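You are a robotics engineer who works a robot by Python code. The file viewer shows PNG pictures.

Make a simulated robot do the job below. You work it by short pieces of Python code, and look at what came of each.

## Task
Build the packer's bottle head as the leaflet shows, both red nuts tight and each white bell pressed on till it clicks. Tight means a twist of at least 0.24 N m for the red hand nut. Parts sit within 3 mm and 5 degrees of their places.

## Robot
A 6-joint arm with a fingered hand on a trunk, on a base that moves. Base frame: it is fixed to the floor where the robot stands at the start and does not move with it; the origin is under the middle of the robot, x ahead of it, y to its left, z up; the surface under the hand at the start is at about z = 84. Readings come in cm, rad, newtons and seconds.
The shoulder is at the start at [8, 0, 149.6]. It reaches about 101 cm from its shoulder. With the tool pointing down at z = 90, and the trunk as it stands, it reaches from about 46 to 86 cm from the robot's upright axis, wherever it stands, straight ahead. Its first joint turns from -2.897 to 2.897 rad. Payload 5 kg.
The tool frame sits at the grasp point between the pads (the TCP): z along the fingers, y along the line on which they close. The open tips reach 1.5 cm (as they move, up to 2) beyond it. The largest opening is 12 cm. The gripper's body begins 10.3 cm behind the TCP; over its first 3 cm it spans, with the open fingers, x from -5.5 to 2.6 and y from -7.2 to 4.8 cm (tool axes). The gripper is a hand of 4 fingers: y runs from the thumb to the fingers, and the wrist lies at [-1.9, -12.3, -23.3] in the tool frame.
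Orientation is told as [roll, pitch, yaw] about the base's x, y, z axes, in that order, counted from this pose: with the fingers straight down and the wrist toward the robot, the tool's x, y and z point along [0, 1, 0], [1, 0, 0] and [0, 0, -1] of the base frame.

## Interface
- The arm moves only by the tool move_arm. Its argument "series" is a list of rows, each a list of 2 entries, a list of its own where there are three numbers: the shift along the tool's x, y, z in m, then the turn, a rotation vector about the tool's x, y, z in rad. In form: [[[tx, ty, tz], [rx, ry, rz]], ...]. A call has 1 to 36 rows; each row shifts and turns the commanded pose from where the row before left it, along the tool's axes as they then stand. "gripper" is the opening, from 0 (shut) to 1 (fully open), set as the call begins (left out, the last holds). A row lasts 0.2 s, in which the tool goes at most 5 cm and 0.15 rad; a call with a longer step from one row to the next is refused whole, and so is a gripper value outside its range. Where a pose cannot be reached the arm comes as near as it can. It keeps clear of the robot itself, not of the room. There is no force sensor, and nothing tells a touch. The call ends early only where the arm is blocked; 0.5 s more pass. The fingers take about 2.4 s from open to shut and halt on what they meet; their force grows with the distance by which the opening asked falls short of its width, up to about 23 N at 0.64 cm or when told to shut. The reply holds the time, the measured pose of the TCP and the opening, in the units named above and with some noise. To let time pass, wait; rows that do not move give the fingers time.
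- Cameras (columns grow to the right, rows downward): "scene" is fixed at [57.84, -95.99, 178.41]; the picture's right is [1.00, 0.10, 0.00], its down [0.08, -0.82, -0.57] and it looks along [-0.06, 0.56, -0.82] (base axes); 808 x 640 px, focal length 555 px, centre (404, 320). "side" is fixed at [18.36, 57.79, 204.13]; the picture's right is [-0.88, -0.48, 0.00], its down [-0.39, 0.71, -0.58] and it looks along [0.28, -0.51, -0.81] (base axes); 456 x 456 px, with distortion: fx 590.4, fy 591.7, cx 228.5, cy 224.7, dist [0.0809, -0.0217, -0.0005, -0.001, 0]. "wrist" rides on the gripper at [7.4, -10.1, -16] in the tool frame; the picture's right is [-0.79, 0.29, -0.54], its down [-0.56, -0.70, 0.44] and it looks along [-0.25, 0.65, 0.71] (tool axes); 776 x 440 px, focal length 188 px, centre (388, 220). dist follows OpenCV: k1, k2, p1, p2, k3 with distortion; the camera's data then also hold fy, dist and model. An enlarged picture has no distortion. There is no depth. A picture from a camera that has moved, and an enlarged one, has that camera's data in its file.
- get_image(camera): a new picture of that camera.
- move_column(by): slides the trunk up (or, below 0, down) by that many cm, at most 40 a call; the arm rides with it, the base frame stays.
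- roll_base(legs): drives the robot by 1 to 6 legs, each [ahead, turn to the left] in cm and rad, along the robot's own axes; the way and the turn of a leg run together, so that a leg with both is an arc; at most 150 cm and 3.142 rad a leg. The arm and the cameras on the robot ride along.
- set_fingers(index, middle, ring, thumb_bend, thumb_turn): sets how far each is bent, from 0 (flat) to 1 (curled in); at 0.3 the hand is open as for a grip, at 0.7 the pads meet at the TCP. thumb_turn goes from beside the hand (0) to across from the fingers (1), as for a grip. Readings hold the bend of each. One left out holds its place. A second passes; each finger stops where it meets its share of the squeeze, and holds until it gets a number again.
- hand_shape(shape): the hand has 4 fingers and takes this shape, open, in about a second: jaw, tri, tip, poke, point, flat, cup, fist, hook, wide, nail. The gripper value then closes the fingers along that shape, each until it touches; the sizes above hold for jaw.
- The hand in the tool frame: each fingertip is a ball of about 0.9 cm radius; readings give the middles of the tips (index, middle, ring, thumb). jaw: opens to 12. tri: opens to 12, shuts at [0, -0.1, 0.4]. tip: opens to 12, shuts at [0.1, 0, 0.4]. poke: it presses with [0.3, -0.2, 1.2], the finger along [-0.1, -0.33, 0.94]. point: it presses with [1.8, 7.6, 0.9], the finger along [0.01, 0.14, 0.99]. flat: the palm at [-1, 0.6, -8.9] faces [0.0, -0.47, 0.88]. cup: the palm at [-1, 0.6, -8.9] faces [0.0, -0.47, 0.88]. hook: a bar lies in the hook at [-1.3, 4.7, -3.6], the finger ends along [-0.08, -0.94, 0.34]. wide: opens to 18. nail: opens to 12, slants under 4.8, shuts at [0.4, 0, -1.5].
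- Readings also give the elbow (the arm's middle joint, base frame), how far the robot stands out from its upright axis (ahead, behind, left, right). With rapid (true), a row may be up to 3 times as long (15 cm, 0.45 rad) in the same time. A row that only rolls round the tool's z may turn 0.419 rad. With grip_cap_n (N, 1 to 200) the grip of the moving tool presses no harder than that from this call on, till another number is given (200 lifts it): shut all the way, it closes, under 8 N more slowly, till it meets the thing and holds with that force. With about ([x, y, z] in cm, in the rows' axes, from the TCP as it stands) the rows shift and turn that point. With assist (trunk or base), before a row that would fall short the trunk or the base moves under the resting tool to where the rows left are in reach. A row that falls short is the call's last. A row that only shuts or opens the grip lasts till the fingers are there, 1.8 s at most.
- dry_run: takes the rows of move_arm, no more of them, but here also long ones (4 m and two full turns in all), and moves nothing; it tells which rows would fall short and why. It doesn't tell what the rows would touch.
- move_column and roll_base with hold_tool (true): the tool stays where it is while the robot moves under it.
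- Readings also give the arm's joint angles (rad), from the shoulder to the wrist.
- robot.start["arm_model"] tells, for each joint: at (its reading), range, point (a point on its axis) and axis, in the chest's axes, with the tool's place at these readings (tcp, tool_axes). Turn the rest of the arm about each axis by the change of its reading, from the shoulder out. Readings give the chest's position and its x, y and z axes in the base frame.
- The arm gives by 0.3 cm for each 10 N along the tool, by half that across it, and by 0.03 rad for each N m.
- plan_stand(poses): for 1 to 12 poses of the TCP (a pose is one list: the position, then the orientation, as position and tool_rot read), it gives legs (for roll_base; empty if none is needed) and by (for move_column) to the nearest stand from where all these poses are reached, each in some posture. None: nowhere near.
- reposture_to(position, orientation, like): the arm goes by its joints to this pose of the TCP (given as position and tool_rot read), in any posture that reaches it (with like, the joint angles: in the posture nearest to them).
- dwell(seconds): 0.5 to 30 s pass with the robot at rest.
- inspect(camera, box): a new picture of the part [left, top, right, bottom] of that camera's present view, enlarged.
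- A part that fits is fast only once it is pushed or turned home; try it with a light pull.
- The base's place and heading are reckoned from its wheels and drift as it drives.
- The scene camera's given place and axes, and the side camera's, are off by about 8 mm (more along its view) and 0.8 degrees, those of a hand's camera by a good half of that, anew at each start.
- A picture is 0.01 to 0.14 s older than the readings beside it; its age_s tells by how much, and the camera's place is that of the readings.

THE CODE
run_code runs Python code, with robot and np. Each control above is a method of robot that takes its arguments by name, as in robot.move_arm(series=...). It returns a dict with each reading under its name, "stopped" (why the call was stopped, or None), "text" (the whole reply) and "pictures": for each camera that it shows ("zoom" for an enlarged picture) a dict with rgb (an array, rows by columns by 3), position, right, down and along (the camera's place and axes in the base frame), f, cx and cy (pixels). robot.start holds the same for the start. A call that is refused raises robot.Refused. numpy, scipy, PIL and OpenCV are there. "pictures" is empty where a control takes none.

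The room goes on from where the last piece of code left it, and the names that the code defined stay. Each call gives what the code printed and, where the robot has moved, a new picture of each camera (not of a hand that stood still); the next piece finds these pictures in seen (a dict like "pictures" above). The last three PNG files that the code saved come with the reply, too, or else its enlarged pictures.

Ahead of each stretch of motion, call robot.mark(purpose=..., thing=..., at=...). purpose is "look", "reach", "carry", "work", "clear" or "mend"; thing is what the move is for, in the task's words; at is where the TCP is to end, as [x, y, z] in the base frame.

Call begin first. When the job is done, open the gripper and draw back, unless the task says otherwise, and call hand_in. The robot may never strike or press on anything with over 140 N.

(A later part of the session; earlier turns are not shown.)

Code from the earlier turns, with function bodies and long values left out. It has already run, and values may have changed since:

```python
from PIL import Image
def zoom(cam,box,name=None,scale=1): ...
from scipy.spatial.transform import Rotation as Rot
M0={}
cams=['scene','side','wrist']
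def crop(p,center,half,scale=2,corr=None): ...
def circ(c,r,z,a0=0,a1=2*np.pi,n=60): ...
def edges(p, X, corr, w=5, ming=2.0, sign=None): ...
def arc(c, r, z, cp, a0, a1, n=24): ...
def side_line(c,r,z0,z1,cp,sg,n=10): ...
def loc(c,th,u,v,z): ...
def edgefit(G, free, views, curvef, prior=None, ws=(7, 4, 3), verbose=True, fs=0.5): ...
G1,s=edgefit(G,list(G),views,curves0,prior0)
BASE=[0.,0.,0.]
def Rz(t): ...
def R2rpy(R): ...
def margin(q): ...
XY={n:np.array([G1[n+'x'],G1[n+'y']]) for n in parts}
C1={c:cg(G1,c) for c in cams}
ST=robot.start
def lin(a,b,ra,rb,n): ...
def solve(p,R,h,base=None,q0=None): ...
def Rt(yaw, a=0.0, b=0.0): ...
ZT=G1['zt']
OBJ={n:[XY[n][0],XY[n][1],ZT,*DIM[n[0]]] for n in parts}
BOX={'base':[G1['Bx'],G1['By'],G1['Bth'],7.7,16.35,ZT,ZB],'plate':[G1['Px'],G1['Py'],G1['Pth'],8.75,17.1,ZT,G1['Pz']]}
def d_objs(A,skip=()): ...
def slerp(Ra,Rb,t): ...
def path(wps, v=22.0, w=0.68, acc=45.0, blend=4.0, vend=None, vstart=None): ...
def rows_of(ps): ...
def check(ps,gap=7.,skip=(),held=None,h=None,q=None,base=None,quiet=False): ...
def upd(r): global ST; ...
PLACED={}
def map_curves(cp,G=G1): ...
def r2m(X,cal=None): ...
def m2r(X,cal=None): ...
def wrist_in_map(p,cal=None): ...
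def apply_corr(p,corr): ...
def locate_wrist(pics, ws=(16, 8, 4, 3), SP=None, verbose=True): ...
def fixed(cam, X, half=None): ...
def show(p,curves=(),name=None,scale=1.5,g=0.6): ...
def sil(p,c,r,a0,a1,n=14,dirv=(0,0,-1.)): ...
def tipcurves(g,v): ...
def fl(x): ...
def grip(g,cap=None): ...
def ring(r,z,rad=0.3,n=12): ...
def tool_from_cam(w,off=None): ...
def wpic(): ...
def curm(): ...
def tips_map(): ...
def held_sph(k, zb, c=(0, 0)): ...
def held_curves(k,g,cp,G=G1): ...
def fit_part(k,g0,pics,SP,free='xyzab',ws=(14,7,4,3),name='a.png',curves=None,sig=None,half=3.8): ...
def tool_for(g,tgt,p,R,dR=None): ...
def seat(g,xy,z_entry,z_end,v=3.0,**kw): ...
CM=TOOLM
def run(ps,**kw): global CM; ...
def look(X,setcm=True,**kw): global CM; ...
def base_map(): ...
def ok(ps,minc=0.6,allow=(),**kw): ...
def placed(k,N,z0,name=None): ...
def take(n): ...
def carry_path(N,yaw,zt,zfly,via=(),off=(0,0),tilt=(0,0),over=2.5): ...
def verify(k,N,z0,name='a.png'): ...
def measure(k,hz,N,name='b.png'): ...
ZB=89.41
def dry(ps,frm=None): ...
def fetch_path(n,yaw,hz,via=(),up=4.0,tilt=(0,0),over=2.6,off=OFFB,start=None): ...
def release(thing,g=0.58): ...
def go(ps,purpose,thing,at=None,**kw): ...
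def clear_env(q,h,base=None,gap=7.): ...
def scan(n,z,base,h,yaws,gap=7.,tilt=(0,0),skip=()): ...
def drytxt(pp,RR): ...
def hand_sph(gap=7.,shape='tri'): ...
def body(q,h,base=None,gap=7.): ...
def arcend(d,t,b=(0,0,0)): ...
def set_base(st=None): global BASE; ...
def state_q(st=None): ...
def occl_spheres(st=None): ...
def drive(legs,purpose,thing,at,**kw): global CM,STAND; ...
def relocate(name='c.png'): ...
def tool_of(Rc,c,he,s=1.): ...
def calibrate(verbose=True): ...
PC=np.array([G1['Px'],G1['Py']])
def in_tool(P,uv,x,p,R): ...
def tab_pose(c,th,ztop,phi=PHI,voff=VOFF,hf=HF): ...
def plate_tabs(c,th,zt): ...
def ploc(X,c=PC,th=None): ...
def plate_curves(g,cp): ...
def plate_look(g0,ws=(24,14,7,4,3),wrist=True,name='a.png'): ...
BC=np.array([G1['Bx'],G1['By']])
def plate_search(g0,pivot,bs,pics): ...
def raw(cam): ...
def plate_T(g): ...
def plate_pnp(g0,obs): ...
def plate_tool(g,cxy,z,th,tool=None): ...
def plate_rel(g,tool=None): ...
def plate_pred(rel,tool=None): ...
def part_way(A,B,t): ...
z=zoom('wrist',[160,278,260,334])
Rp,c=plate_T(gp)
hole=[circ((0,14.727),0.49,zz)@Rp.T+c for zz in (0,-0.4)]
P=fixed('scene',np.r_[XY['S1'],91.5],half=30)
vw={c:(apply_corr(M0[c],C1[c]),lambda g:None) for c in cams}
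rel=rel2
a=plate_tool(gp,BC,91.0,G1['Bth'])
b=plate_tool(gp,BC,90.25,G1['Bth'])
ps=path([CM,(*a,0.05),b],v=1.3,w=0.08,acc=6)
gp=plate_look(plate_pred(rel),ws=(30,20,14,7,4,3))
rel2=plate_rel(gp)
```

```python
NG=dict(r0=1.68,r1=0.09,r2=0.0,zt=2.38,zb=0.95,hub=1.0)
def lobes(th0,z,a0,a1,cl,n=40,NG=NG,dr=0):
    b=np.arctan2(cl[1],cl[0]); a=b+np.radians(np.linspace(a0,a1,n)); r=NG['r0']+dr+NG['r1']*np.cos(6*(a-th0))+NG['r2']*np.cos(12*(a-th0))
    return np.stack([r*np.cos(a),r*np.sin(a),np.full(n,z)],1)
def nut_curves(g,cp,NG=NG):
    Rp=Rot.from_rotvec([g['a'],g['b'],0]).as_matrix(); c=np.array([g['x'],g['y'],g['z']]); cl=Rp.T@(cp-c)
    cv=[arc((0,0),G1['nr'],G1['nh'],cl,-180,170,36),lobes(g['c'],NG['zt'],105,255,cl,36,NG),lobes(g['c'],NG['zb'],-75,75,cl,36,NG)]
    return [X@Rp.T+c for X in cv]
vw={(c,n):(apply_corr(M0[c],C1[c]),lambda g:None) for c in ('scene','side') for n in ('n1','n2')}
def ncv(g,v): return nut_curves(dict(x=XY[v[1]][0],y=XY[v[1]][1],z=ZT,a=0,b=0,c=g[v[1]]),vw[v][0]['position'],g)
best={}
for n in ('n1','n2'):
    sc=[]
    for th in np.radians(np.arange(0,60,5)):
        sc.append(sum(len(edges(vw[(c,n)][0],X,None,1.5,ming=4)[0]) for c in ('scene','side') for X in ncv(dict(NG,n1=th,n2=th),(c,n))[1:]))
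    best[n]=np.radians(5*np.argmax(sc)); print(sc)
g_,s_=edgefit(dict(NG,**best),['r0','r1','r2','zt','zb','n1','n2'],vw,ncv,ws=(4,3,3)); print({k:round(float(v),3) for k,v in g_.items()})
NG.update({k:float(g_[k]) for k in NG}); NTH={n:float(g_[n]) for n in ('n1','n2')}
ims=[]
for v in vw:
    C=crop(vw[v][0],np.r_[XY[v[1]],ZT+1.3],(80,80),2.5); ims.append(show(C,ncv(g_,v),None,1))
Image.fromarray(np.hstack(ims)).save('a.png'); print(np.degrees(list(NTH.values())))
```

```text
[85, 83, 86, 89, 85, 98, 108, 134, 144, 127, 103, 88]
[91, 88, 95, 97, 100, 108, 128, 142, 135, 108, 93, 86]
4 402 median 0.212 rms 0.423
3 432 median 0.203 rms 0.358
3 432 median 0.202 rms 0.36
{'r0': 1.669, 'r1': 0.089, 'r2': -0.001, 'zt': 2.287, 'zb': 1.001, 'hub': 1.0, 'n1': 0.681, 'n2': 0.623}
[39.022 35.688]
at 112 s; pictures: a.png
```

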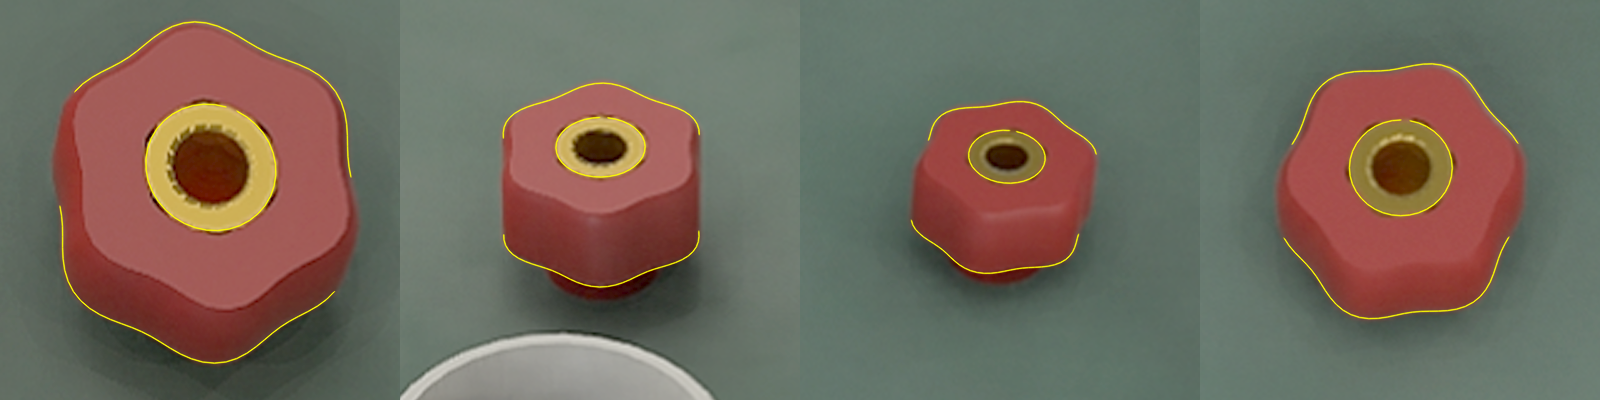

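```python
def ip(y,T): T=np.array(T,float); return [np.polyval(np.polyfit(T[:,0],T[:,k],2),y) for k in (1,2,3,4)]
def hand_sph(gap=7.,shape='tri'):
    y=gap/2+0.88
    s=[lin([-1.9,-12.3,-23.3],[-1.9,-6,-15],4.6,3.5,5),lin([0,-5,-13.5],[0,2.5,-9.5],2.8,2.3,5),lin([-3.5,-5,-13.5],[-3.5,2.5,-9.5],2.5,2.3,5),lin([7.4,-10.1,-16],[7.6,-11.5,-17.6],1.8,2.0,2)]
    a=ip(y+0.15,[[6.9,6.3,-2,5.0,-5.6],[4.62,5.45,-2,5.3,-5.8],[2.31,3.45,-2,4.25,-5.9]])
    s+=[lin([0,-3.3,-10.6],[0,-a[2],a[3]],1.9,1.4,5),lin([0,-a[2],a[3]],[0,-a[0],a[1]],1.3,1.1,6),lin([0,-a[0],a[1]],[0,-y-0.15,0.4],1.1,1.05,5)]
    for x,T in ((1.1,[[6.8,6.06,-1.27,5.2,-4],[4.47,5.08,-1.18,5.38,-4.06],[1.99,3.3,-.98,4.55,-3.8]]),(-1.15,[[6.86,7.7,-1.35,7.5,-4.8],[4.48,5.9,-1,6.8,-4.4],[2.08,3.6,-.8,5.8,-3.5]])):
        a=ip(y,T); s+=[lin([x,3.7,-8.7],[x,a[2],a[3]],1.2,1.1,5),lin([x,a[2],a[3]],[x,a[0],a[1]],1.05,0.97,6),lin([x,a[0],a[1]],[x,y,0.48],0.97,0.92,4)]
    s+=[lin([-3.7,3.3,-8.7],[-3.5,2.5,-4.0],1.2,1.05,4),lin([-3.5,2.5,-4.0],[-3.4,-0.3,-4.7],1.05,1,3),lin([-3.4,-0.3,-4.7],[-3.3,-0.8,-6.6],1,0.9,2)]
    return np.vstack(s)
ZP=90.39
BOX['plate']=[*BC,G1['Bth'],8.75,17.1,ZP-0.4,ZP]
for sg in (-1,1): BOX['tab%d'%sg]=[*loc(BC,G1['Bth'],sg*8.94,0,0)[:2],G1['Bth'],0.2,6,ZP-0.4,ZP+2.8]
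BOX['rack']=[*PC,G1['Pth'],7.5,5,ZT,ZT+1.2]
for N in ['N%d'%i for i in range(1,7)]: OBJ['b'+N]=[*XY[N],ZB,2.53,4.7]; OBJ['neck'+N]=[*XY[N],ZB,2.32,5.83]
GN=2.3; OFFN=np.array([0,-0.2])
set_base(); print(BASE)
for S_ in ('S1','S2'):
    print(S_)
    for yd in range(-170,131,10):
        Rn=Rt(np.radians(yd)); pp=np.r_[XY[S_],ZP+GN]-Rn@np.r_[OFFN,0]; o=[]
        for gap in (2.9,4.0):
            hs=hand_sph(gap); d=d_objs(np.c_[hs[:,:3]@Rn.T+pp,hs[:,3]],skip=(S_,'plate','base')); o.append(round(min(d.values()),1))
        for h in (149.9,156.3):
            q,e=solve(pp,Rn,h); o.append('X' if e>0.02 else 'm%.2f q2 %.2f L%.0f'%(margin(q),q[1],clear_env(q,h)[0]))
        if o[2]!='X' or o[3]!='X': print(yd,[str(a) for a in o])
scan('n1',ZT+GN,BASE,149.9,[-0.89],gap=4.6); scan('n2',ZT+GN,BASE,149.9,[-0.95,0.1,1.15],gap=4.6); scan('n2',ZT+GN,BASE,156.3,[-0.95,0.1,1.15],gap=4.6)
```

```text
[np.float64(3.1098771561816494), np.float64(-7.315730963593373), np.float64(-0.011215208445909623)]
S1
-110 ['-0.8', '-0.9', 'X', 'm0.04 q2 0.12 L12']
-100 ['-0.4', '-0.6', 'X', 'm0.12 q2 0.07 L12']
-90 ['0.1', '-0.1', 'm0.06 q2 0.03 L13', 'm0.21 q2 0.02 L13']
-80 ['-0.1', '-0.3', 'm0.16 q2 -0.02 L13', 'm0.31 q2 -0.03 L13']
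-70 ['-0.4', '-0.6', 'm0.27 q2 -0.07 L13', 'm0.42 q2 -0.08 L13']
-60 ['-0.8', '-0.9', 'm0.38 q2 -0.12 L12', 'm0.54 q2 -0.13 L12']
-50 ['-0.9', '-0.9', 'm0.49 q2 -0.16 L11', 'm0.66 q2 -0.18 L11']
-40 ['-0.4', '-0.6', 'm0.49 q2 -0.19 L11', 'm0.66 q2 -0.21 L11']
-30 ['0.3', '0.2', 'm0.47 q2 -0.22 L10', 'm0.64 q2 -0.24 L10']
-20 ['0.8', '0.8', 'm0.45 q2 -0.23 L10', 'm0.63 q2 -0.25 L10']
-10 ['0.8', '0.8', 'm0.45 q2 -0.23 L9', 'm0.63 q2 -0.25 L9']
0 ['1.0', '1.0', 'm0.47 q2 -0.22 L9', 'm0.64 q2 -0.24 L9']
10 ['1.3', '1.3', 'm0.49 q2 -0.20 L9', 'm0.66 q2 -0.21 L9']
20 ['1.8', '1.5', 'm0.52 q2 -0.16 L9', 'm0.69 q2 -0.18 L9']
30 ['1.3', '0.9', 'm0.55 q2 -0.12 L9', 'm0.71 q2 -0.14 L9']
40 ['1.0', '0.5', 'm0.45 q2 -0.07 L9', 'm0.61 q2 -0.09 L9']
50 ['0.8', '0.3', 'm0.35 q2 -0.02 L10', 'm0.51 q2 -0.04 L10']
60 ['0.9', '0.4', 'm0.26 q2 0.03 L10', 'm0.41 q2 0.02 L10']
70 ['1.1', '0.7', 'm0.17 q2 0.08 L11', 'm0.31 q2 0.07 L11']
80 ['1.5', '1.1', 'm0.08 q2 0.13 L12', 'm0.23 q2 0.12 L12']
90 ['1.4', '1.0', 'm0.00 q2 0.18 L12', 'm0.15 q2 0.17 L12']
100 ['1.0', '0.6', 'X', 'm0.07 q2 0.21 L13']
110 ['0.8', '0.3', 'X', 'm0.01 q2 0.25 L13']
S2
-170 ['1.3', '1.3', 'X', 'm0.03 q2 0.49 L28']
-160 ['1.7', '1.4', 'X', 'm0.07 q2 0.44 L27']
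-150 ['1.3', '0.9', 'X', 'm0.12 q2 0.38 L26']
-140 ['1.0', '0.5', 'm0.04 q2 0.32 L26', 'm0.19 q2 0.32 L26']
-130 ['0.8', '0.3', 'm0.12 q2 0.27 L26', 'm0.27 q2 0.26 L26']
-120 ['0.9', '0.4', 'm0.21 q2 0.22 L27', 'm0.35 q2 0.21 L27']
-110 ['1.1', '0.7', 'm0.30 q2 0.17 L26', 'm0.45 q2 0.15 L26']
-100 ['1.5', '1.1', 'm0.40 q2 0.12 L26', 'm0.55 q2 0.11 L26']
-90 ['1.3', '0.9', 'm0.50 q2 0.08 L26', 'm0.66 q2 0.06 L26']
-80 ['1.0', '0.5', 'm0.59 q2 0.04 L26', 'm0.76 q2 0.03 L26']
-70 ['0.8', '0.3', 'm0.67 q2 0.01 L27', 'm0.84 q2 -0.00 L27']
-60 ['0.8', '0.3', 'm0.68 q2 -0.00 L29', 'm0.85 q2 -0.02 L29']
-50 ['1.1', '0.6', 'm0.68 q2 -0.01 L30', 'm0.85 q2 -0.02 L30']
-40 ['1.4', '1.0', 'm0.68 q2 0.00 L32', 'm0.85 q2 -0.01 L32']
-30 ['1.9', '1.6', 'm0.71 q2 0.02 L34', 'm0.88 q2 0.00 L34']
-20 ['2.4', '2.2', 'm0.69 q2 0.05 L34', 'm0.86 q2 0.03 L34']
-10 ['2.4', '2.4', 'm0.62 q2 0.09 L33', 'm0.79 q2 0.07 L33']
0 ['1.7', '1.7', 'm0.54 q2 0.13 L33', 'm0.70 q2 0.12 L33']
10 ['1.1', '1.0', 'm0.46 q2 0.18 L32', 'm0.61 q2 0.17 L32']
20 ['0.5', '0.3', 'm0.37 q2 0.23 L31', 'm0.52 q2 0.22 L31']
30 ['0.1', '-0.2', 'm0.29 q2 0.28 L31', 'm0.44 q2 0.28 L31']
40 ['-0.1', '-0.4', 'm0.21 q2 0.34 L31', 'm0.36 q2 0.34 L31']
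50 ['-0.4', '-0.6', 'm0.13 q2 0.39 L30', 'm0.29 q2 0.40 L30']
60 ['-0.8', '-0.9', 'm0.07 q2 0.44 L30', 'm0.22 q2 0.45 L30']
70 ['-0.9', '-0.9', 'm0.00 q2 0.49 L29', 'm0.17 q2 0.51 L29']
80 ['-0.4', '-0.6', 'X', 'm0.13 q2 0.56 L30']
90 ['0.1', '-0.1', 'X', 'm0.10 q2 0.61 L30']
100 ['-0.1', '-0.4', 'X', 'm0.08 q2 0.65 L31']
110 ['-0.4', '-0.6', 'X', 'm0.07 q2 0.69 L31']
120 ['-0.8', '-0.9', 'X', 'm0.06 q2 0.71 L32']
130 ['-0.9', '-0.9', 'X', 'm0.01 q2 0.72 L32']
n1 h 149.9 -0.9:X
n2 h 149.9 -0.9:m0.18 q2=-0.05 L9.0 W9.0 O0.3 | 0.1:m0.57 q2=-0.31 L9.0 W9.0 O2.1 | 1.1:m0.66 q2=-0.20 L9.0 W9.0 O1.1
n2 h 156.3 -0.9:m0.33 q2=-0.04 L9.0 W9.0 O0.3 | 0.1:m0.77 q2=-0.30 L9.0 W9.0 O2.1 | 1.1:m0.85 q2=-0.19 L9.0 W9.0 O1.1
at 112 s; pictures: none, as the robot has not moved
```

```python
p,R=CM; uo=Rz(G1['Bth'])@np.array([1.,0,0])
Rn=Rt(NTH['n1']+np.radians(30-120)); tn=np.r_[XY['n1'],ZT+GN]-Rn@np.r_[OFFN,0]; print(R2rpy(Rn))
p1=p+0.25*uo
ps=path([(p1,R),(p1+0.3*uo+[0,0,5.5],R,2.0),(np.array([63,-45,97.5]),slerp(R,Rn,0.6),8),(tn+[0,0,7.5],Rn)],vstart=(8,2.5)); q=ok(ps,gap=1.6,allow=('tab1','plate','bN4','neckN4')); dry([CM]+ps)
print(check([(tn+[0,0,3],Rn),(tn,Rn)],gap=4.6,h=145.4,q=q)[1:3])
robot.mark(purpose='clear',thing='clamp plate',at=fl(m2r(p+[0,0,5])))
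run([CM,(p1,R)],gripper=0.13)
print(ST['fingertips'])
gp=plate_look(dict(x=BC[0],y=BC[1],z=ZP,a=0,b=0,c=G1['Bth']),ws=(14,7,4,3))
show(fixed('scene',CM[0]),name='b.png',scale=1.5)
```

```text
[ 0.    0.   -0.89]
rows 13 ik err 0.00 margin 0.21 dq 0.15 q [ 0.79  0.73  0.82 -0.06 -0.9   0.11] [('tab1', (-0.0, 0)), ('bN4', (0.4, 0)), ('plate', (0.4, 0)), ('neckN4', (0.6, 0)), ('base', (1.6, 0))]
dry: every row is in reach
rows 1 ik err 0.00 margin 0.64 dq 0.14 q [ 0.79  0.76  0.67 -0.07 -0.79  0.12] [('n1', (0.3, 1)), ('table', (0.9, 1)), ('o1', (3.8, 1)), ('o3', (4.9, 1)), ('neckN5', (13.5, 1))]
(np.float64(1.0038309471315935e-05), np.float64(0.6387163345626908))
t 112.5 stopped None pos [58.98, -25.13, 91.02] rot [-0.007, 0.472, -0.227] gap 0.7 h 149.6 tips [[1.1, 0.79, 0.35], [-1.21, 1.26, 0.45], [-3.36, -0.52, -7.8], [-0.19, -1.42, 0.3]]
[[1.1, 0.79, 0.35], [-1.21, 1.26, 0.45], [-3.36, -0.52, -7.8], [-0.19, -1.42, 0.3]]
fit {'x': 49.399, 'y': -25.829, 'z': 90.39, 'a': 0.001, 'b': 0.001, 'c': -0.107} n [174, 137] inl 278 med 0.19 sd [0.004 0.006 0.007 0.001 0.001 0.   ]
at 113 s; pictures: scene, wrist, side, b.png
```

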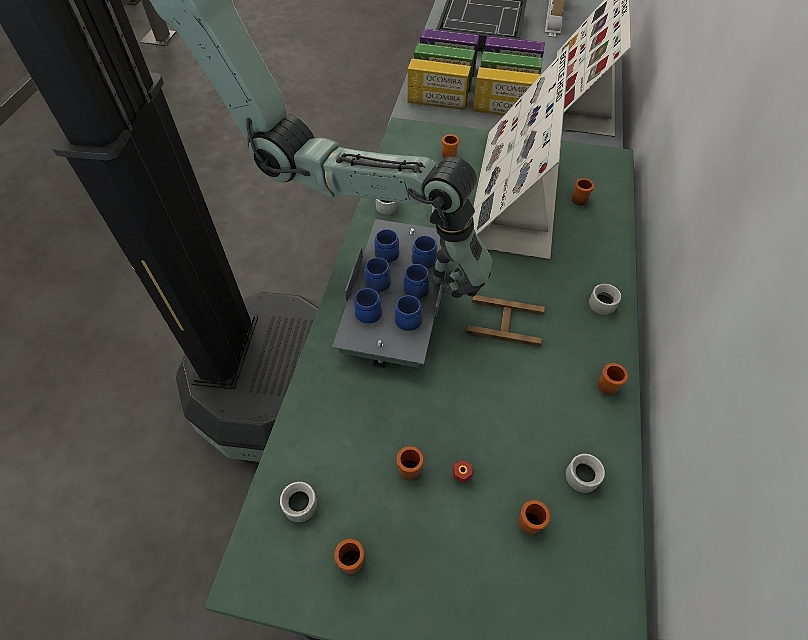

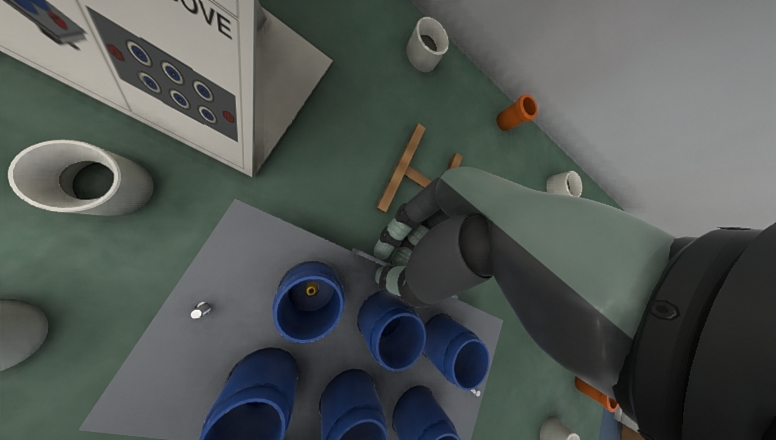

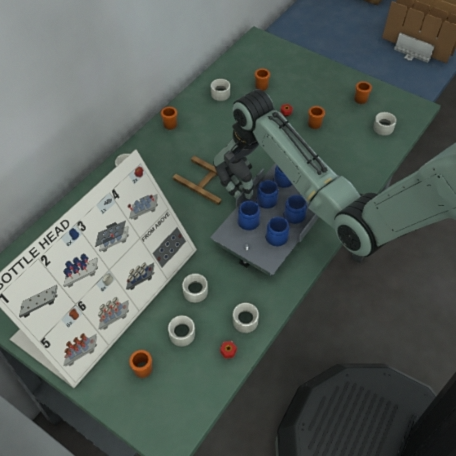

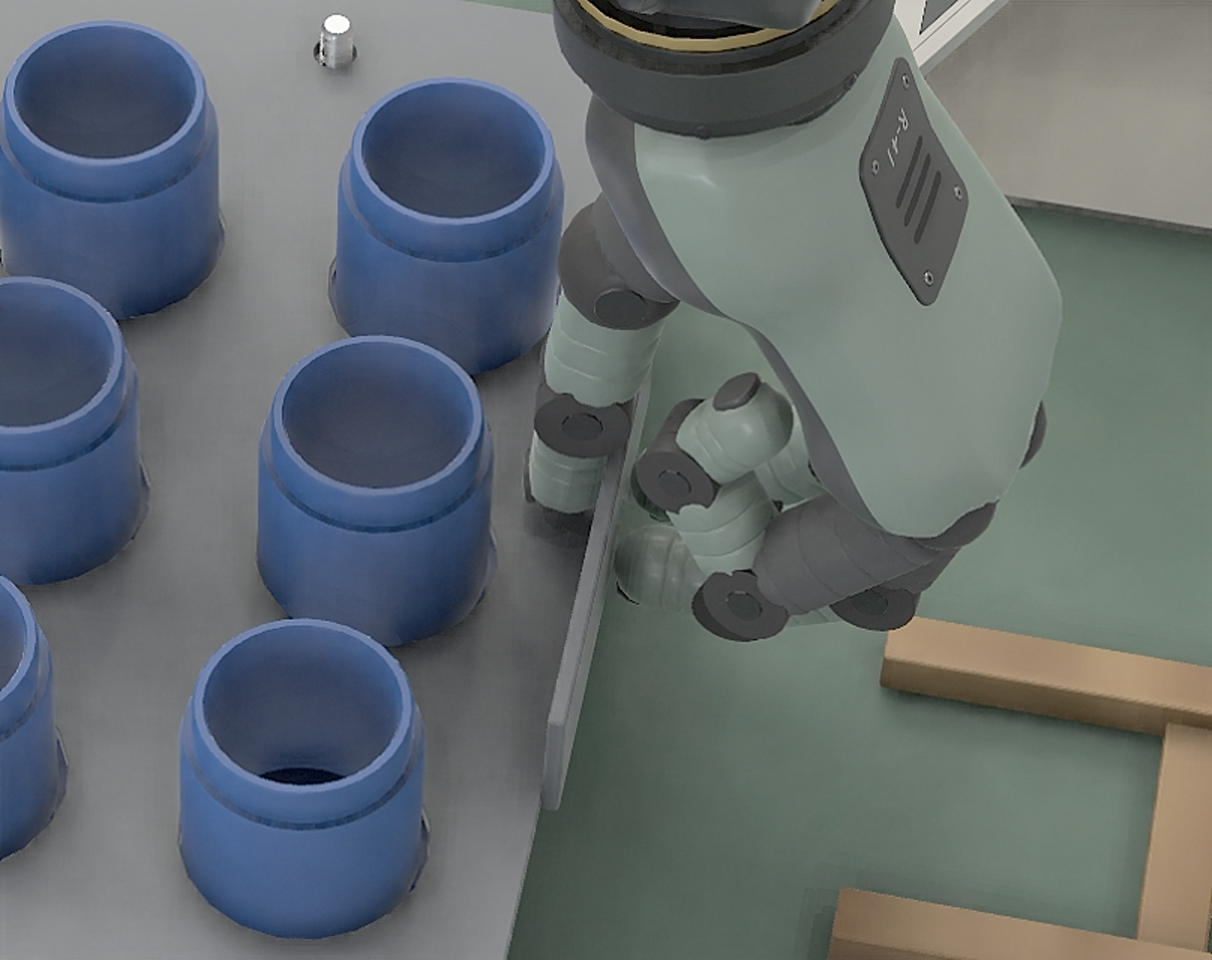

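```python
r=grip(0.13); assert r['finger_gap']>1.2
p,R=CM; p2=p+0.4*uo+[0,0,4.2]
run(path([CM,(p2,R)],v=12,vstart=(6,2.0)))
ps=path([CM,(np.array([62,-33,98.0]),slerp(R,Rn,0.25),6),(tn+[0,0,7.5],Rn)]); ok(ps,gap=4.6,minc=0.2)
go(ps,'reach','red nut',tn,gripper=0.39)
def column(by):
    global CM
    h0=ST['chest position'][2]; r=upd(robot.move_column(by=by)); CM=(CM[0]+[0,0,r['chest position'][2]-h0],CM[1]); return r
column(-4.5)
# landmarks of the seated plate for the wrist camera
_mc=map_curves
def map_curves(cp,G=G1):
    out=_mc(cp,G)
    cv=plate_curves(dict(x=GP['x'],y=GP['y'],z=GP['z'],a=0,b=0,c=GP['c']),cp); return out+cv[8:]
GP=dict(gp)
X=np.r_[BC,94]; SP=occl_spheres(); pics=[fixed('scene',X,half=75),fixed('side',X,half=55)]
HXY={}
for N in ['N%d'%i for i in range(1,7)]:
    g=fit_part('b',dict(x=XY[N][0],y=XY[N][1],z=ZB,a=0,b=0),pics,SP,free='xyz',ws=(7,4,3),name=None,curves=lambda g,cp:held_curves('b',g,cp)[:2]); HXY[N]=np.array([g['x'],g['y']]); PLACED['b'+N]=('b',HXY[N],g['z']); print(N,HXY[N]-XY[N])
pics,SP=look(np.r_[XY['n1'],ZT+1.5],ws=(30,16,8,4,3))
g=fit_part('n',dict(x=XY['n1'][0],y=XY['n1'][1],z=ZT,a=0,b=0,c=NTH['n1']),pics,SP,free='xyc',curves=nut_curves,half=3); print(XY['n1'])
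```

```text
t 113.9 stopped None pos [59.06, -25.12, 91.09] rot [-0.009, 0.474, -0.228] gap 1.57 h 149.6 tips [[1.14, 1.58, 0.5], [-1.07, 1.62, 0.47], [-3.3, -0.84, -6.52], [-0.04, -1.78, 0.31]]
t 115.1 stopped None pos [59.31, -25.2, 95.38] rot [-0.009, 0.472, -0.228] gap 1.57 h 149.6 tips [[1.14, 1.58, 0.5], [-1.07, 1.62, 0.47], [-3.3, -0.84, -6.52], [-0.04, -1.78, 0.31]]
rows 11 ik err 0.00 margin 0.23 dq 0.14 q [ 0.79  0.73  0.82 -0.06 -0.9   0.11] [('neckN4', (1.0, 0)), ('tab1', (1.8, 0)), ('bN4', (2.0, 0)), ('neckN2', (2.9, 0)), ('bN2', (3.4, 0))]
t 117.8 stopped None pos [65.17, -62.36, 93.59] rot [0.001, 0.0, -0.892] gap 4.54 h 149.6 tips [[1.1, 3.3, 0.42], [-1.11, 3.22, 0.51], [-3.3, -0.84, -6.52], [-0.01, -3.33, 0.36]]
t 118.9 stopped None pos [65.16, -62.25, 89.2] rot [0.001, 0.0, -0.892] gap 4.54 h 145.07 tips [[1.1, 3.3, 0.42], [-1.11, 3.22, 0.51], [-3.3, -0.84, -6.52], [-0.01, -3.33, 0.36]]
fit {'x': 46.281, 'y': -17.575, 'z': 89.387, 'a': 0, 'b': 0} n [52, 59] inl 99 med 0.19 sd [0.004 0.006 0.006]
N1 [-0.013 -0.002]
fit {'x': 54.25, 'y': -18.506, 'z': 89.396, 'a': 0, 'b': 0} n [51, 58] inl 96 med 0.18 sd [0.004 0.006 0.007]
N2 [ 0.044 -0.047]
fit {'x': 45.368, 'y': -25.479, 'z': 89.398, 'a': 0, 'b': 0} n [2, 61] inl 53 med 0.20 sd [0.009 0.012 0.016]
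N3 [-0.041  0.005]
fit {'x': 53.265, 'y': -26.353, 'z': 89.398, 'a': 0, 'b': 0} n [56, 60] inl 104 med 0.22 sd [0.004 0.006 0.007]
N4 [-0.055  0.017]
fit {'x': 44.579, 'y': -33.617, 'z': 89.113, 'a': 0, 'b': 0} n [0, 62] inl 53 med 0.16 sd [0.067 0.232 0.277]
N5 [ 0.056 -0.223]
fit {'x': 52.509, 'y': -34.471, 'z': 89.129, 'a': 0, 'b': 0} n [0, 62] inl 47 med 0.21 sd [0.098 0.263 0.312]
N6 [ 0.076 -0.191]
wrist fit 196 inliers 195 median 0.13 corr [-0.185 -0.403  0.066 -0.    -0.    -0.002] sd [0.013 0.016 0.004]
cal {'t': [0.1582, 0.4556, 0.3273], 'r': [0.0007, -0.0001, 0.0022], 's': 0.9965, 'he': [0.0746, -0.3098, 0.3775, 0.005, 0.003, -0.0061]} rms 0.53
tool [ 65.108 -61.777  89.543] [-0.001 -0.001 -0.891] cmd-tool [-0.445 -0.043  0.154] [ 0.002 -0.     0.002]
fit {'x': 64.538, 'y': -61.654, 'z': np.float64(84.427), 'a': 0, 'b': 0, 'c': 0.681} n [0, 58, 95] inl 143 med 0.23 sd [0.003 0.003 0.007]
[ 64.537 -61.664]
at 119 s; pictures: scene, wrist, side, a.png
```

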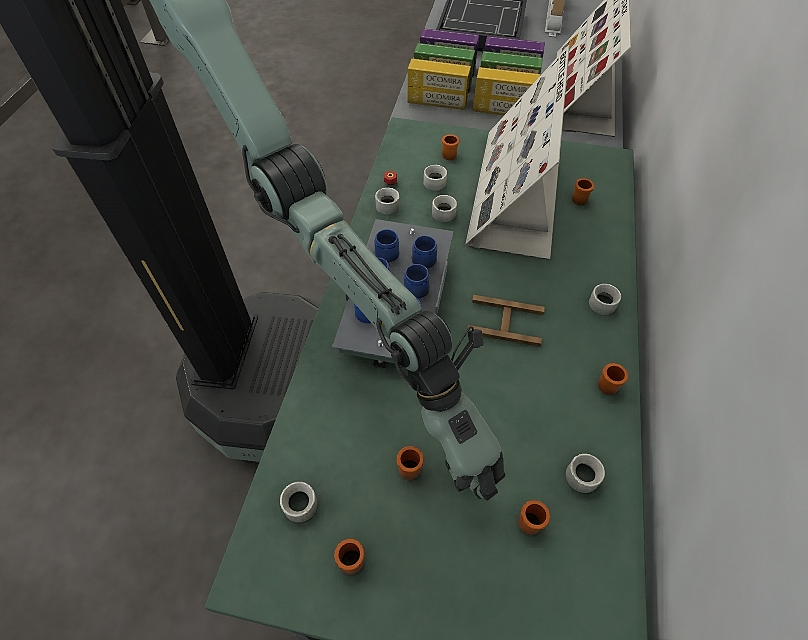

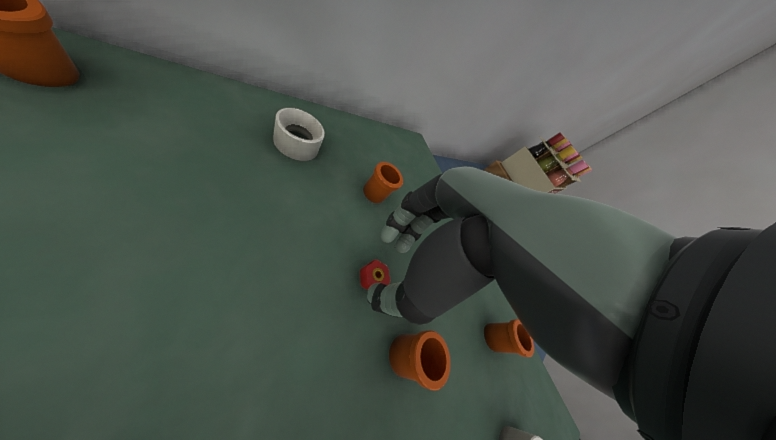

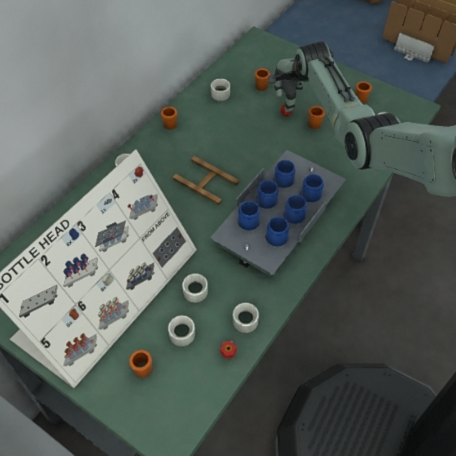

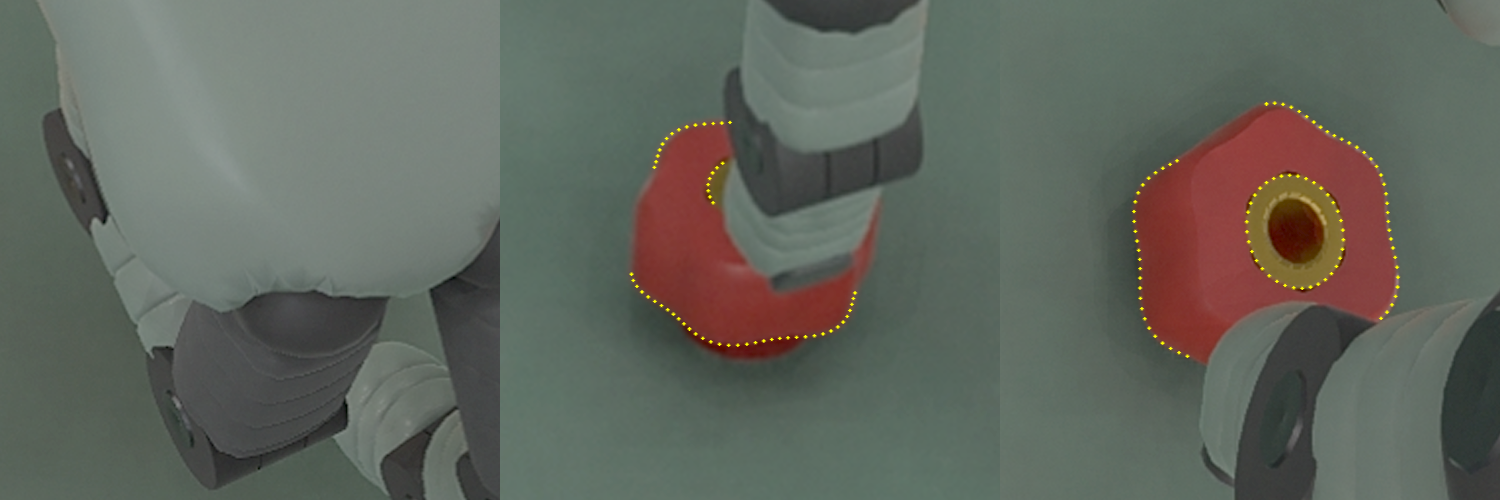

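```python
for N in ('N5','N6'):
    g=fit_part('b',dict(x=XY[N][0],y=XY[N][1],z=89.395,a=0,b=0),[fixed('side',np.r_[XY[N],94])],SP,free='xy',ws=(7,4,3),name=None,curves=lambda g,cp:held_curves('b',g,cp)[:2]); HXY[N]=np.array([g['x'],g['y']]); PLACED['b'+N]=('b',HXY[N],g['z']); print(N,HXY[N]-XY[N])
OFFN=np.array([0,-0.12]); GN=2.25
tn=np.r_[XY['n1'],ZT+GN]-Rn@np.r_[OFFN,0]
ps=path([CM,(tn+[0,0,1.7],Rn,0.6),(tn,Rn)],v=7); set_base(); ok(ps,gap=4.6,minc=0.2); assert dry(ps)
run(ps); r=grip(0.0,12); take('n1')
robot.mark(purpose='carry',thing='red nut',at=fl(m2r(np.r_[XY['S2'],91.4+GN])))
column(11.0); print(ST['trunk travel left (down, up)'])
Rs=Rt(np.radians(10)); ts=np.r_[XY['S2'],91.4+0.5+GN]-Rs@np.r_[OFFN,0]
ps=path([CM,(ts+[1,-1.5,3.0],Rs,2.5),(ts,Rs)]); ok(ps,gap=3.0,held=held_sph('n',GN),minc=0.3); assert dry(ps)
run(ps)
def measure_nut(z0,c0,S_,name='b.png',free='xyzabc'):
    p=CM[0]; pics,SP=look(np.r_[p[:2],z0+1.5]); p,R=CM; x=p+R@np.r_[OFFN,0]
    g=fit_part('n',dict(x=x[0],y=x[1],z=z0,a=0,b=0,c=c0),pics,SP,name=name,curves=nut_curves,half=3,free=free,ws=(10,6,4,3))
    print('off',np.round([g['x']-XY[S_][0],g['y']-XY[S_][1]],3),'above plate %.3f'%(g['z']-ZP),'lobe deg %.1f'%np.degrees(g['c']),'in tool',R.T@(np.array([g['x'],g['y'],g['z']])-p)); return g
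g=measure_nut(91.9,np.radians(40),'S2')
```

```text
fit {'x': 44.506, 'y': -33.372, 'z': 89.395, 'a': 0, 'b': 0} n [57] inl 57 med 0.11 sd [0.005 0.006]
N5 [-0.016  0.022]
fit {'x': 52.425, 'y': -34.238, 'z': 89.395, 'a': 0, 'b': 0} n [52] inl 48 med 0.14 sd [0.006 0.006]
N6 [-0.009  0.042]
rows 3 ik err 0.00 margin 0.66 dq 0.05 q [ 0.8   0.75  0.7  -0.06 -0.8   0.11] [('n1', (0.4, 2)), ('table', (0.8, 3)), ('o1', (3.7, 3)), ('o3', (5.0, 3)), ('neckN5', (13.2, 3))]
dry: every row is in reach
t 120.1 stopped None pos [64.48, -62.26, 86.25] rot [0.001, 0.0, -0.892] gap 4.54 h 145.07 tips [[1.1, 3.3, 0.42], [-1.11, 3.22, 0.51], [-3.3, -0.84, -6.52], [-0.01, -3.33, 0.36]]
t 121.4 stopped None pos [64.51, -62.3, 86.22] rot [0.001, 0.0, -0.892] gap 2.73 h 145.07 tips [[1.12, 2.2, 0.43], [-1.11, 2.12, 0.52], [-3.3, -0.84, -6.52], [-0.04, -2.43, 0.42]]
t 123.2 stopped None pos [64.45, -62.24, 97.13] rot [0.001, 0.0, -0.892] gap 2.5 h 156.15 tips [[1.12, 2.2, 0.43], [-1.2, 2.15, 0.48], [-3.31, -0.49, -7.68], [0.06, -2.32, 0.37]]
[-84.0, 0.0]
rows 11 ik err 0.00 margin 0.54 dq 0.18 q [ 0.98  0.16  1.53  0.59 -1.44 -1.17] [('held-S2', (0.3, 11)), ('bN6', (1.4, 11)), ('neckN6', (1.4, 11)), ('held-plate', (1.5, 11)), ('S2', (1.9, 11))]
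dry: every row is in reach
t 125.9 stopped None pos [47.81, -41.05, 93.69] rot [-0.001, -0.001, 0.174] gap 2.46 h 156.15 tips [[1.07, 2.18, 0.38], [-1.2, 2.15, 0.48], [-3.31, -0.49, -7.68], [0.01, -2.34, 0.35]]
wrist fit 557 inliers 458 median 0.27 corr [-0.054  0.138 -0.127 -0.     0.002 -0.001] sd [0.003 0.003 0.003]
cal {'t': [0.0324, 0.4317, 0.3201], 'r': [0.001, 0.0, 0.0033], 's': 0.997, 'he': [0.0585, -0.3199, 0.3708, 0.0053, 0.0028, -0.0066]} rms 0.53
tool [ 47.81  -40.694  94.05 ] [-0.002 -0.004  0.177] cmd-tool [0.026 0.165 0.1  ] [ 0.001  0.004 -0.002]
fit {'x': 47.976, 'y': -40.531, 'z': 91.772, 'a': 0.014, 'b': 0.011, 'c': 0.682} n [26, 101, 90] inl 177 med 0.32 sd [0.011 0.009 0.005 0.005 0.005 0.007]
off [0.258 0.019] above plate 1.382 lobe deg 39.1 in tool [0.135 0.184 2.279]
at 126 s; pictures: scene, wrist, side, b.png
```

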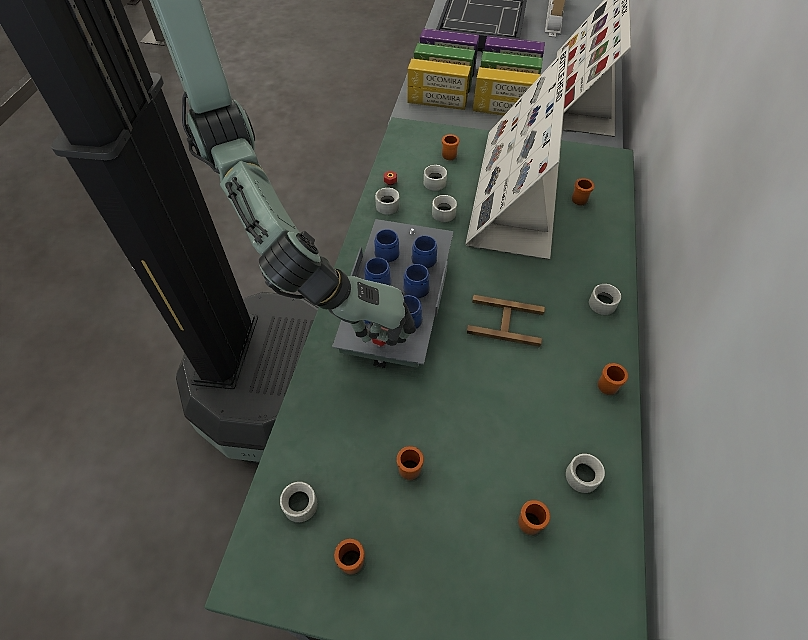

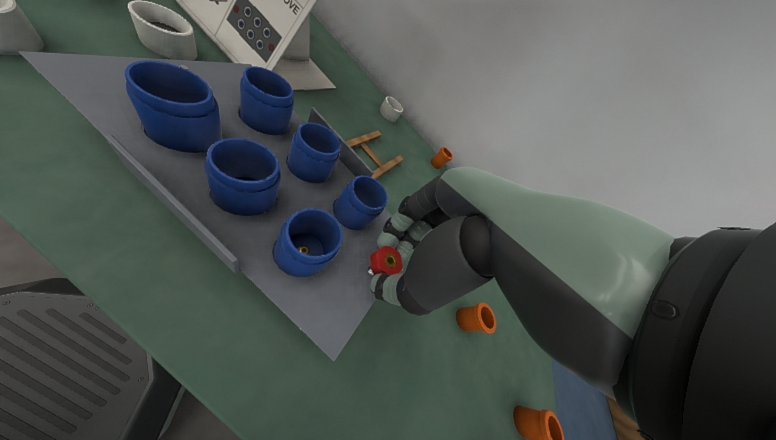

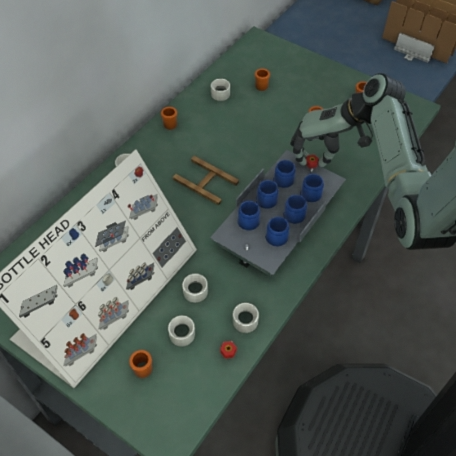

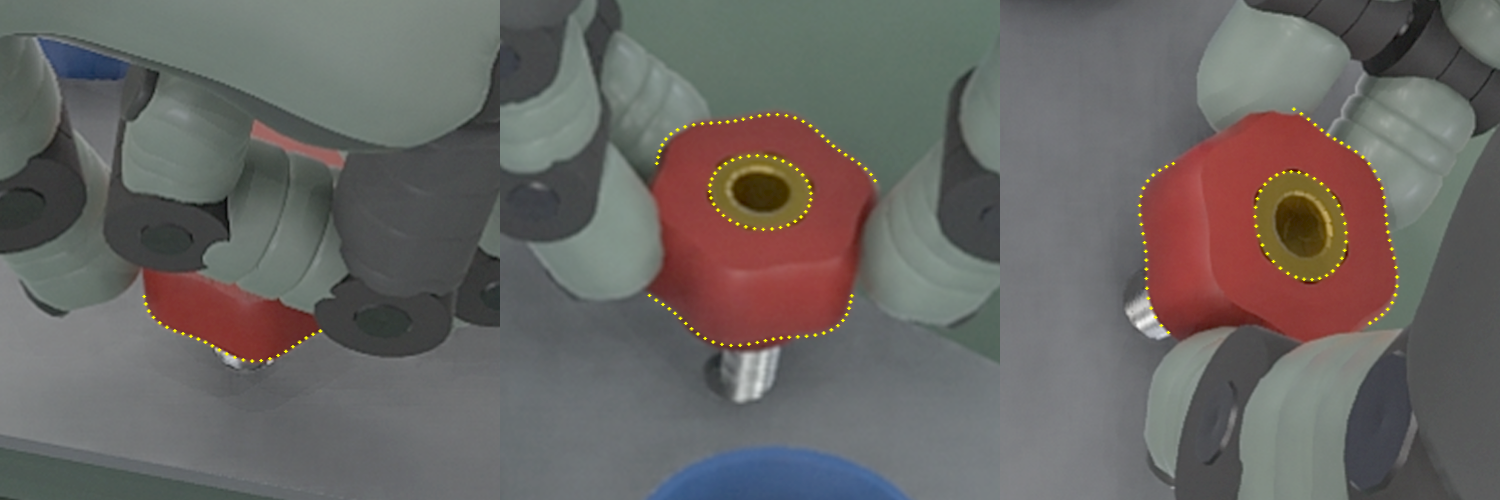

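```python
OFFN=np.array([0.08,0.17])
seat(g,XY['S2'],91.4+0.12,ZP+0.62,v=1.6)
g=measure_nut(ZP+0.7,g['c'],'S2')
```

```text
t 126.8 stopped None pos [47.58, -41.08, 93.06] rot [-0.014, -0.01, 0.173] gap 2.52 h 156.15 tips [[1.07, 2.18, 0.38], [-1.2, 2.15, 0.48], [-3.31, -0.49, -7.68], [-0.02, -2.32, 0.33]]
wrist fit 514 inliers 431 median 0.28 corr [ 0.042 -0.014 -0.068  0.001 -0.001 -0.   ] sd [0.004 0.003 0.004]
cal {'t': [0.0241, 0.4238, 0.3321], 'r': [0.0009, 0.0001, 0.0031], 's': 0.997, 'he': [0.0568, -0.3202, 0.3701, 0.0053, 0.0028, -0.0066]} rms 0.53
tool [ 47.53  -40.737  93.422] [-0.015 -0.011  0.177] cmd-tool [-0.003  0.055 -0.134] [-0.001 -0.001  0.   ]
fit {'x': 47.706, 'y': -40.598, 'z': 91.16, 'a': -0.001, 'b': 0.006, 'c': 0.678} n [27, 100, 90] inl 189 med 0.29 sd [0.01  0.009 0.004 0.004 0.005 0.007]
off [-0.012 -0.048] above plate 0.770 lobe deg 38.8 in tool [0.141 0.172 2.262]
at 127 s; pictures: scene, wrist, side, b.png
```

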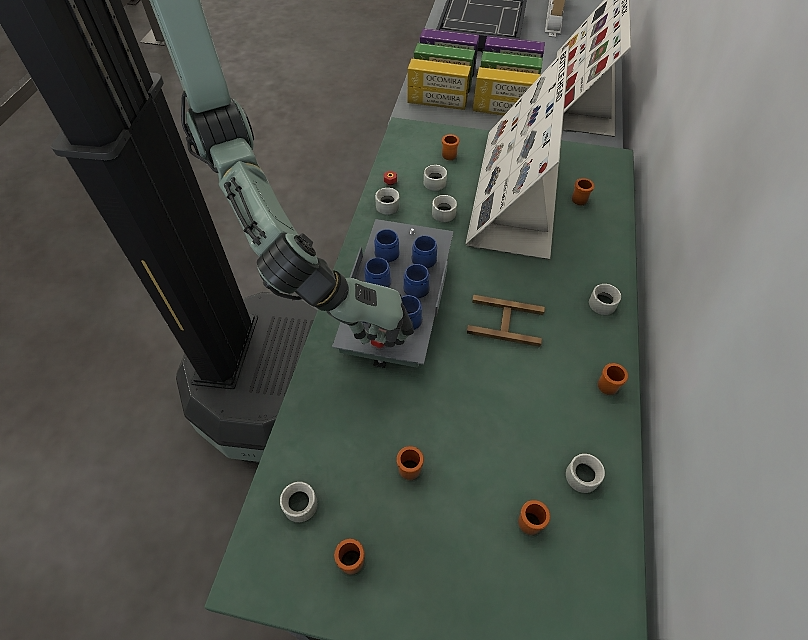

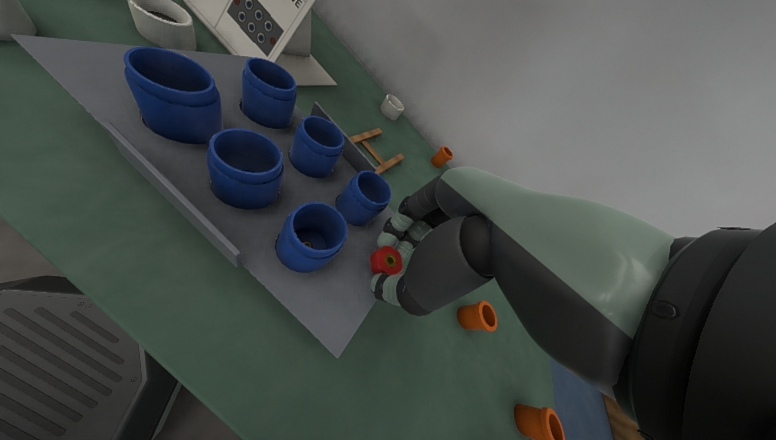

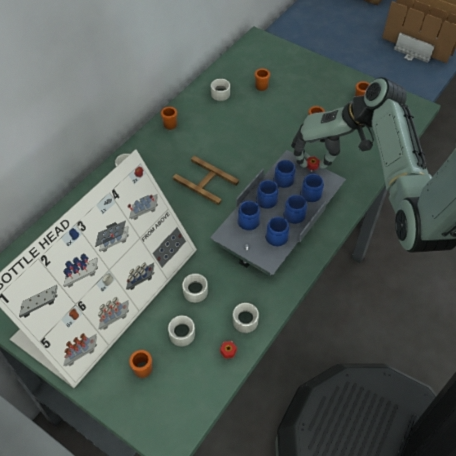

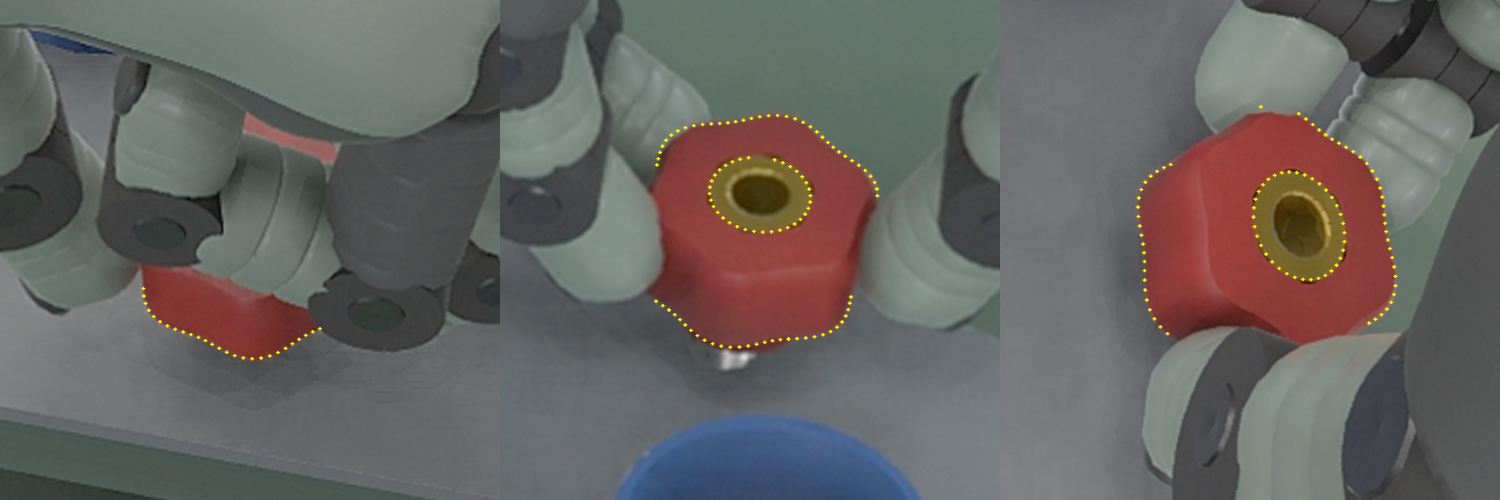

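```python
def turn_path(c,ang,dz=0.,step=0.14,start=None,dzf=1.0):
    p,R=start or CM; n=int(np.ceil(abs(ang)/step))+1; wts=np.ones(n); wts[0]=wts[-1]=0.5; s=np.r_[0,np.cumsum(wts)/wts.sum()]; c=np.r_[c,0]
    return [(c+Rz(ang*t)@(p-c)+[0,0,dz*min(1,t/dzf)],Rz(ang*t)@R) for t in s]
CM=(CM[0]+[0,0.03,-0.1],CM[1])
ps=turn_path(XY['S2'],np.radians(-160),-0.25,dzf=0.4); set_base(); ok(ps,gap=2.9,skip=('S2',),minc=0.3); assert dry(ps)
go(ps,'work','red nut')
g=measure_nut(ZP+0.6,g['c']+np.radians(-160),'S2')
```

```text
rows 21 ik err 0.00 margin 0.11 dq 0.22 q [ 0.49  0.39  1.18 -0.58 -1.9   2.01] [('neckN5', (0.5, 10)), ('neckN6', (0.5, 18)), ('bN5', (0.6, 10)), ('bN6', (0.6, 18)), ('plate', (1.2, 8))]
dry: every row is in reach
t 131.4 stopped None pos [47.83, -40.61, 92.62] rot [-0.015, -0.019, -2.616] gap 2.66 h 156.15 tips [[1.07, 2.18, 0.38], [-1.1, 2.07, 0.38], [-3.31, -0.49, -7.68], [0.06, -2.35, 0.34]]
wrist fit 312 inliers 288 median 0.18 corr [-0.074 -0.176 -0.021  0.     0.003 -0.   ] sd [0.006 0.005 0.002]
cal {'t': [0.0197, 0.3563, 0.3366], 'r': [0.0007, -0.0003, 0.0033], 's': 0.9968, 'he': [0.0236, -0.3522, 0.3594, 0.0055, 0.003, -0.0067]} rms 0.54
tool [ 47.725 -40.209  93.103] [-0.019 -0.021 -2.613] cmd-tool [ 0.116 -0.13  -0.031] [ 0.002 -0.01  -0.003]
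fit {'x': 47.73, 'y': -40.577, 'z': 90.84, 'a': -0.01, 'b': -0.005, 'c': -2.129} n [94, 0, 92] inl 154 med 0.33 sd [0.01  0.012 0.006 0.005 0.004 0.007]
off [ 0.012 -0.027] above plate 0.450 lobe deg -122.0 in tool [0.364 0.134 2.259]
at 131 s; pictures: scene, wrist, side, b.png
```

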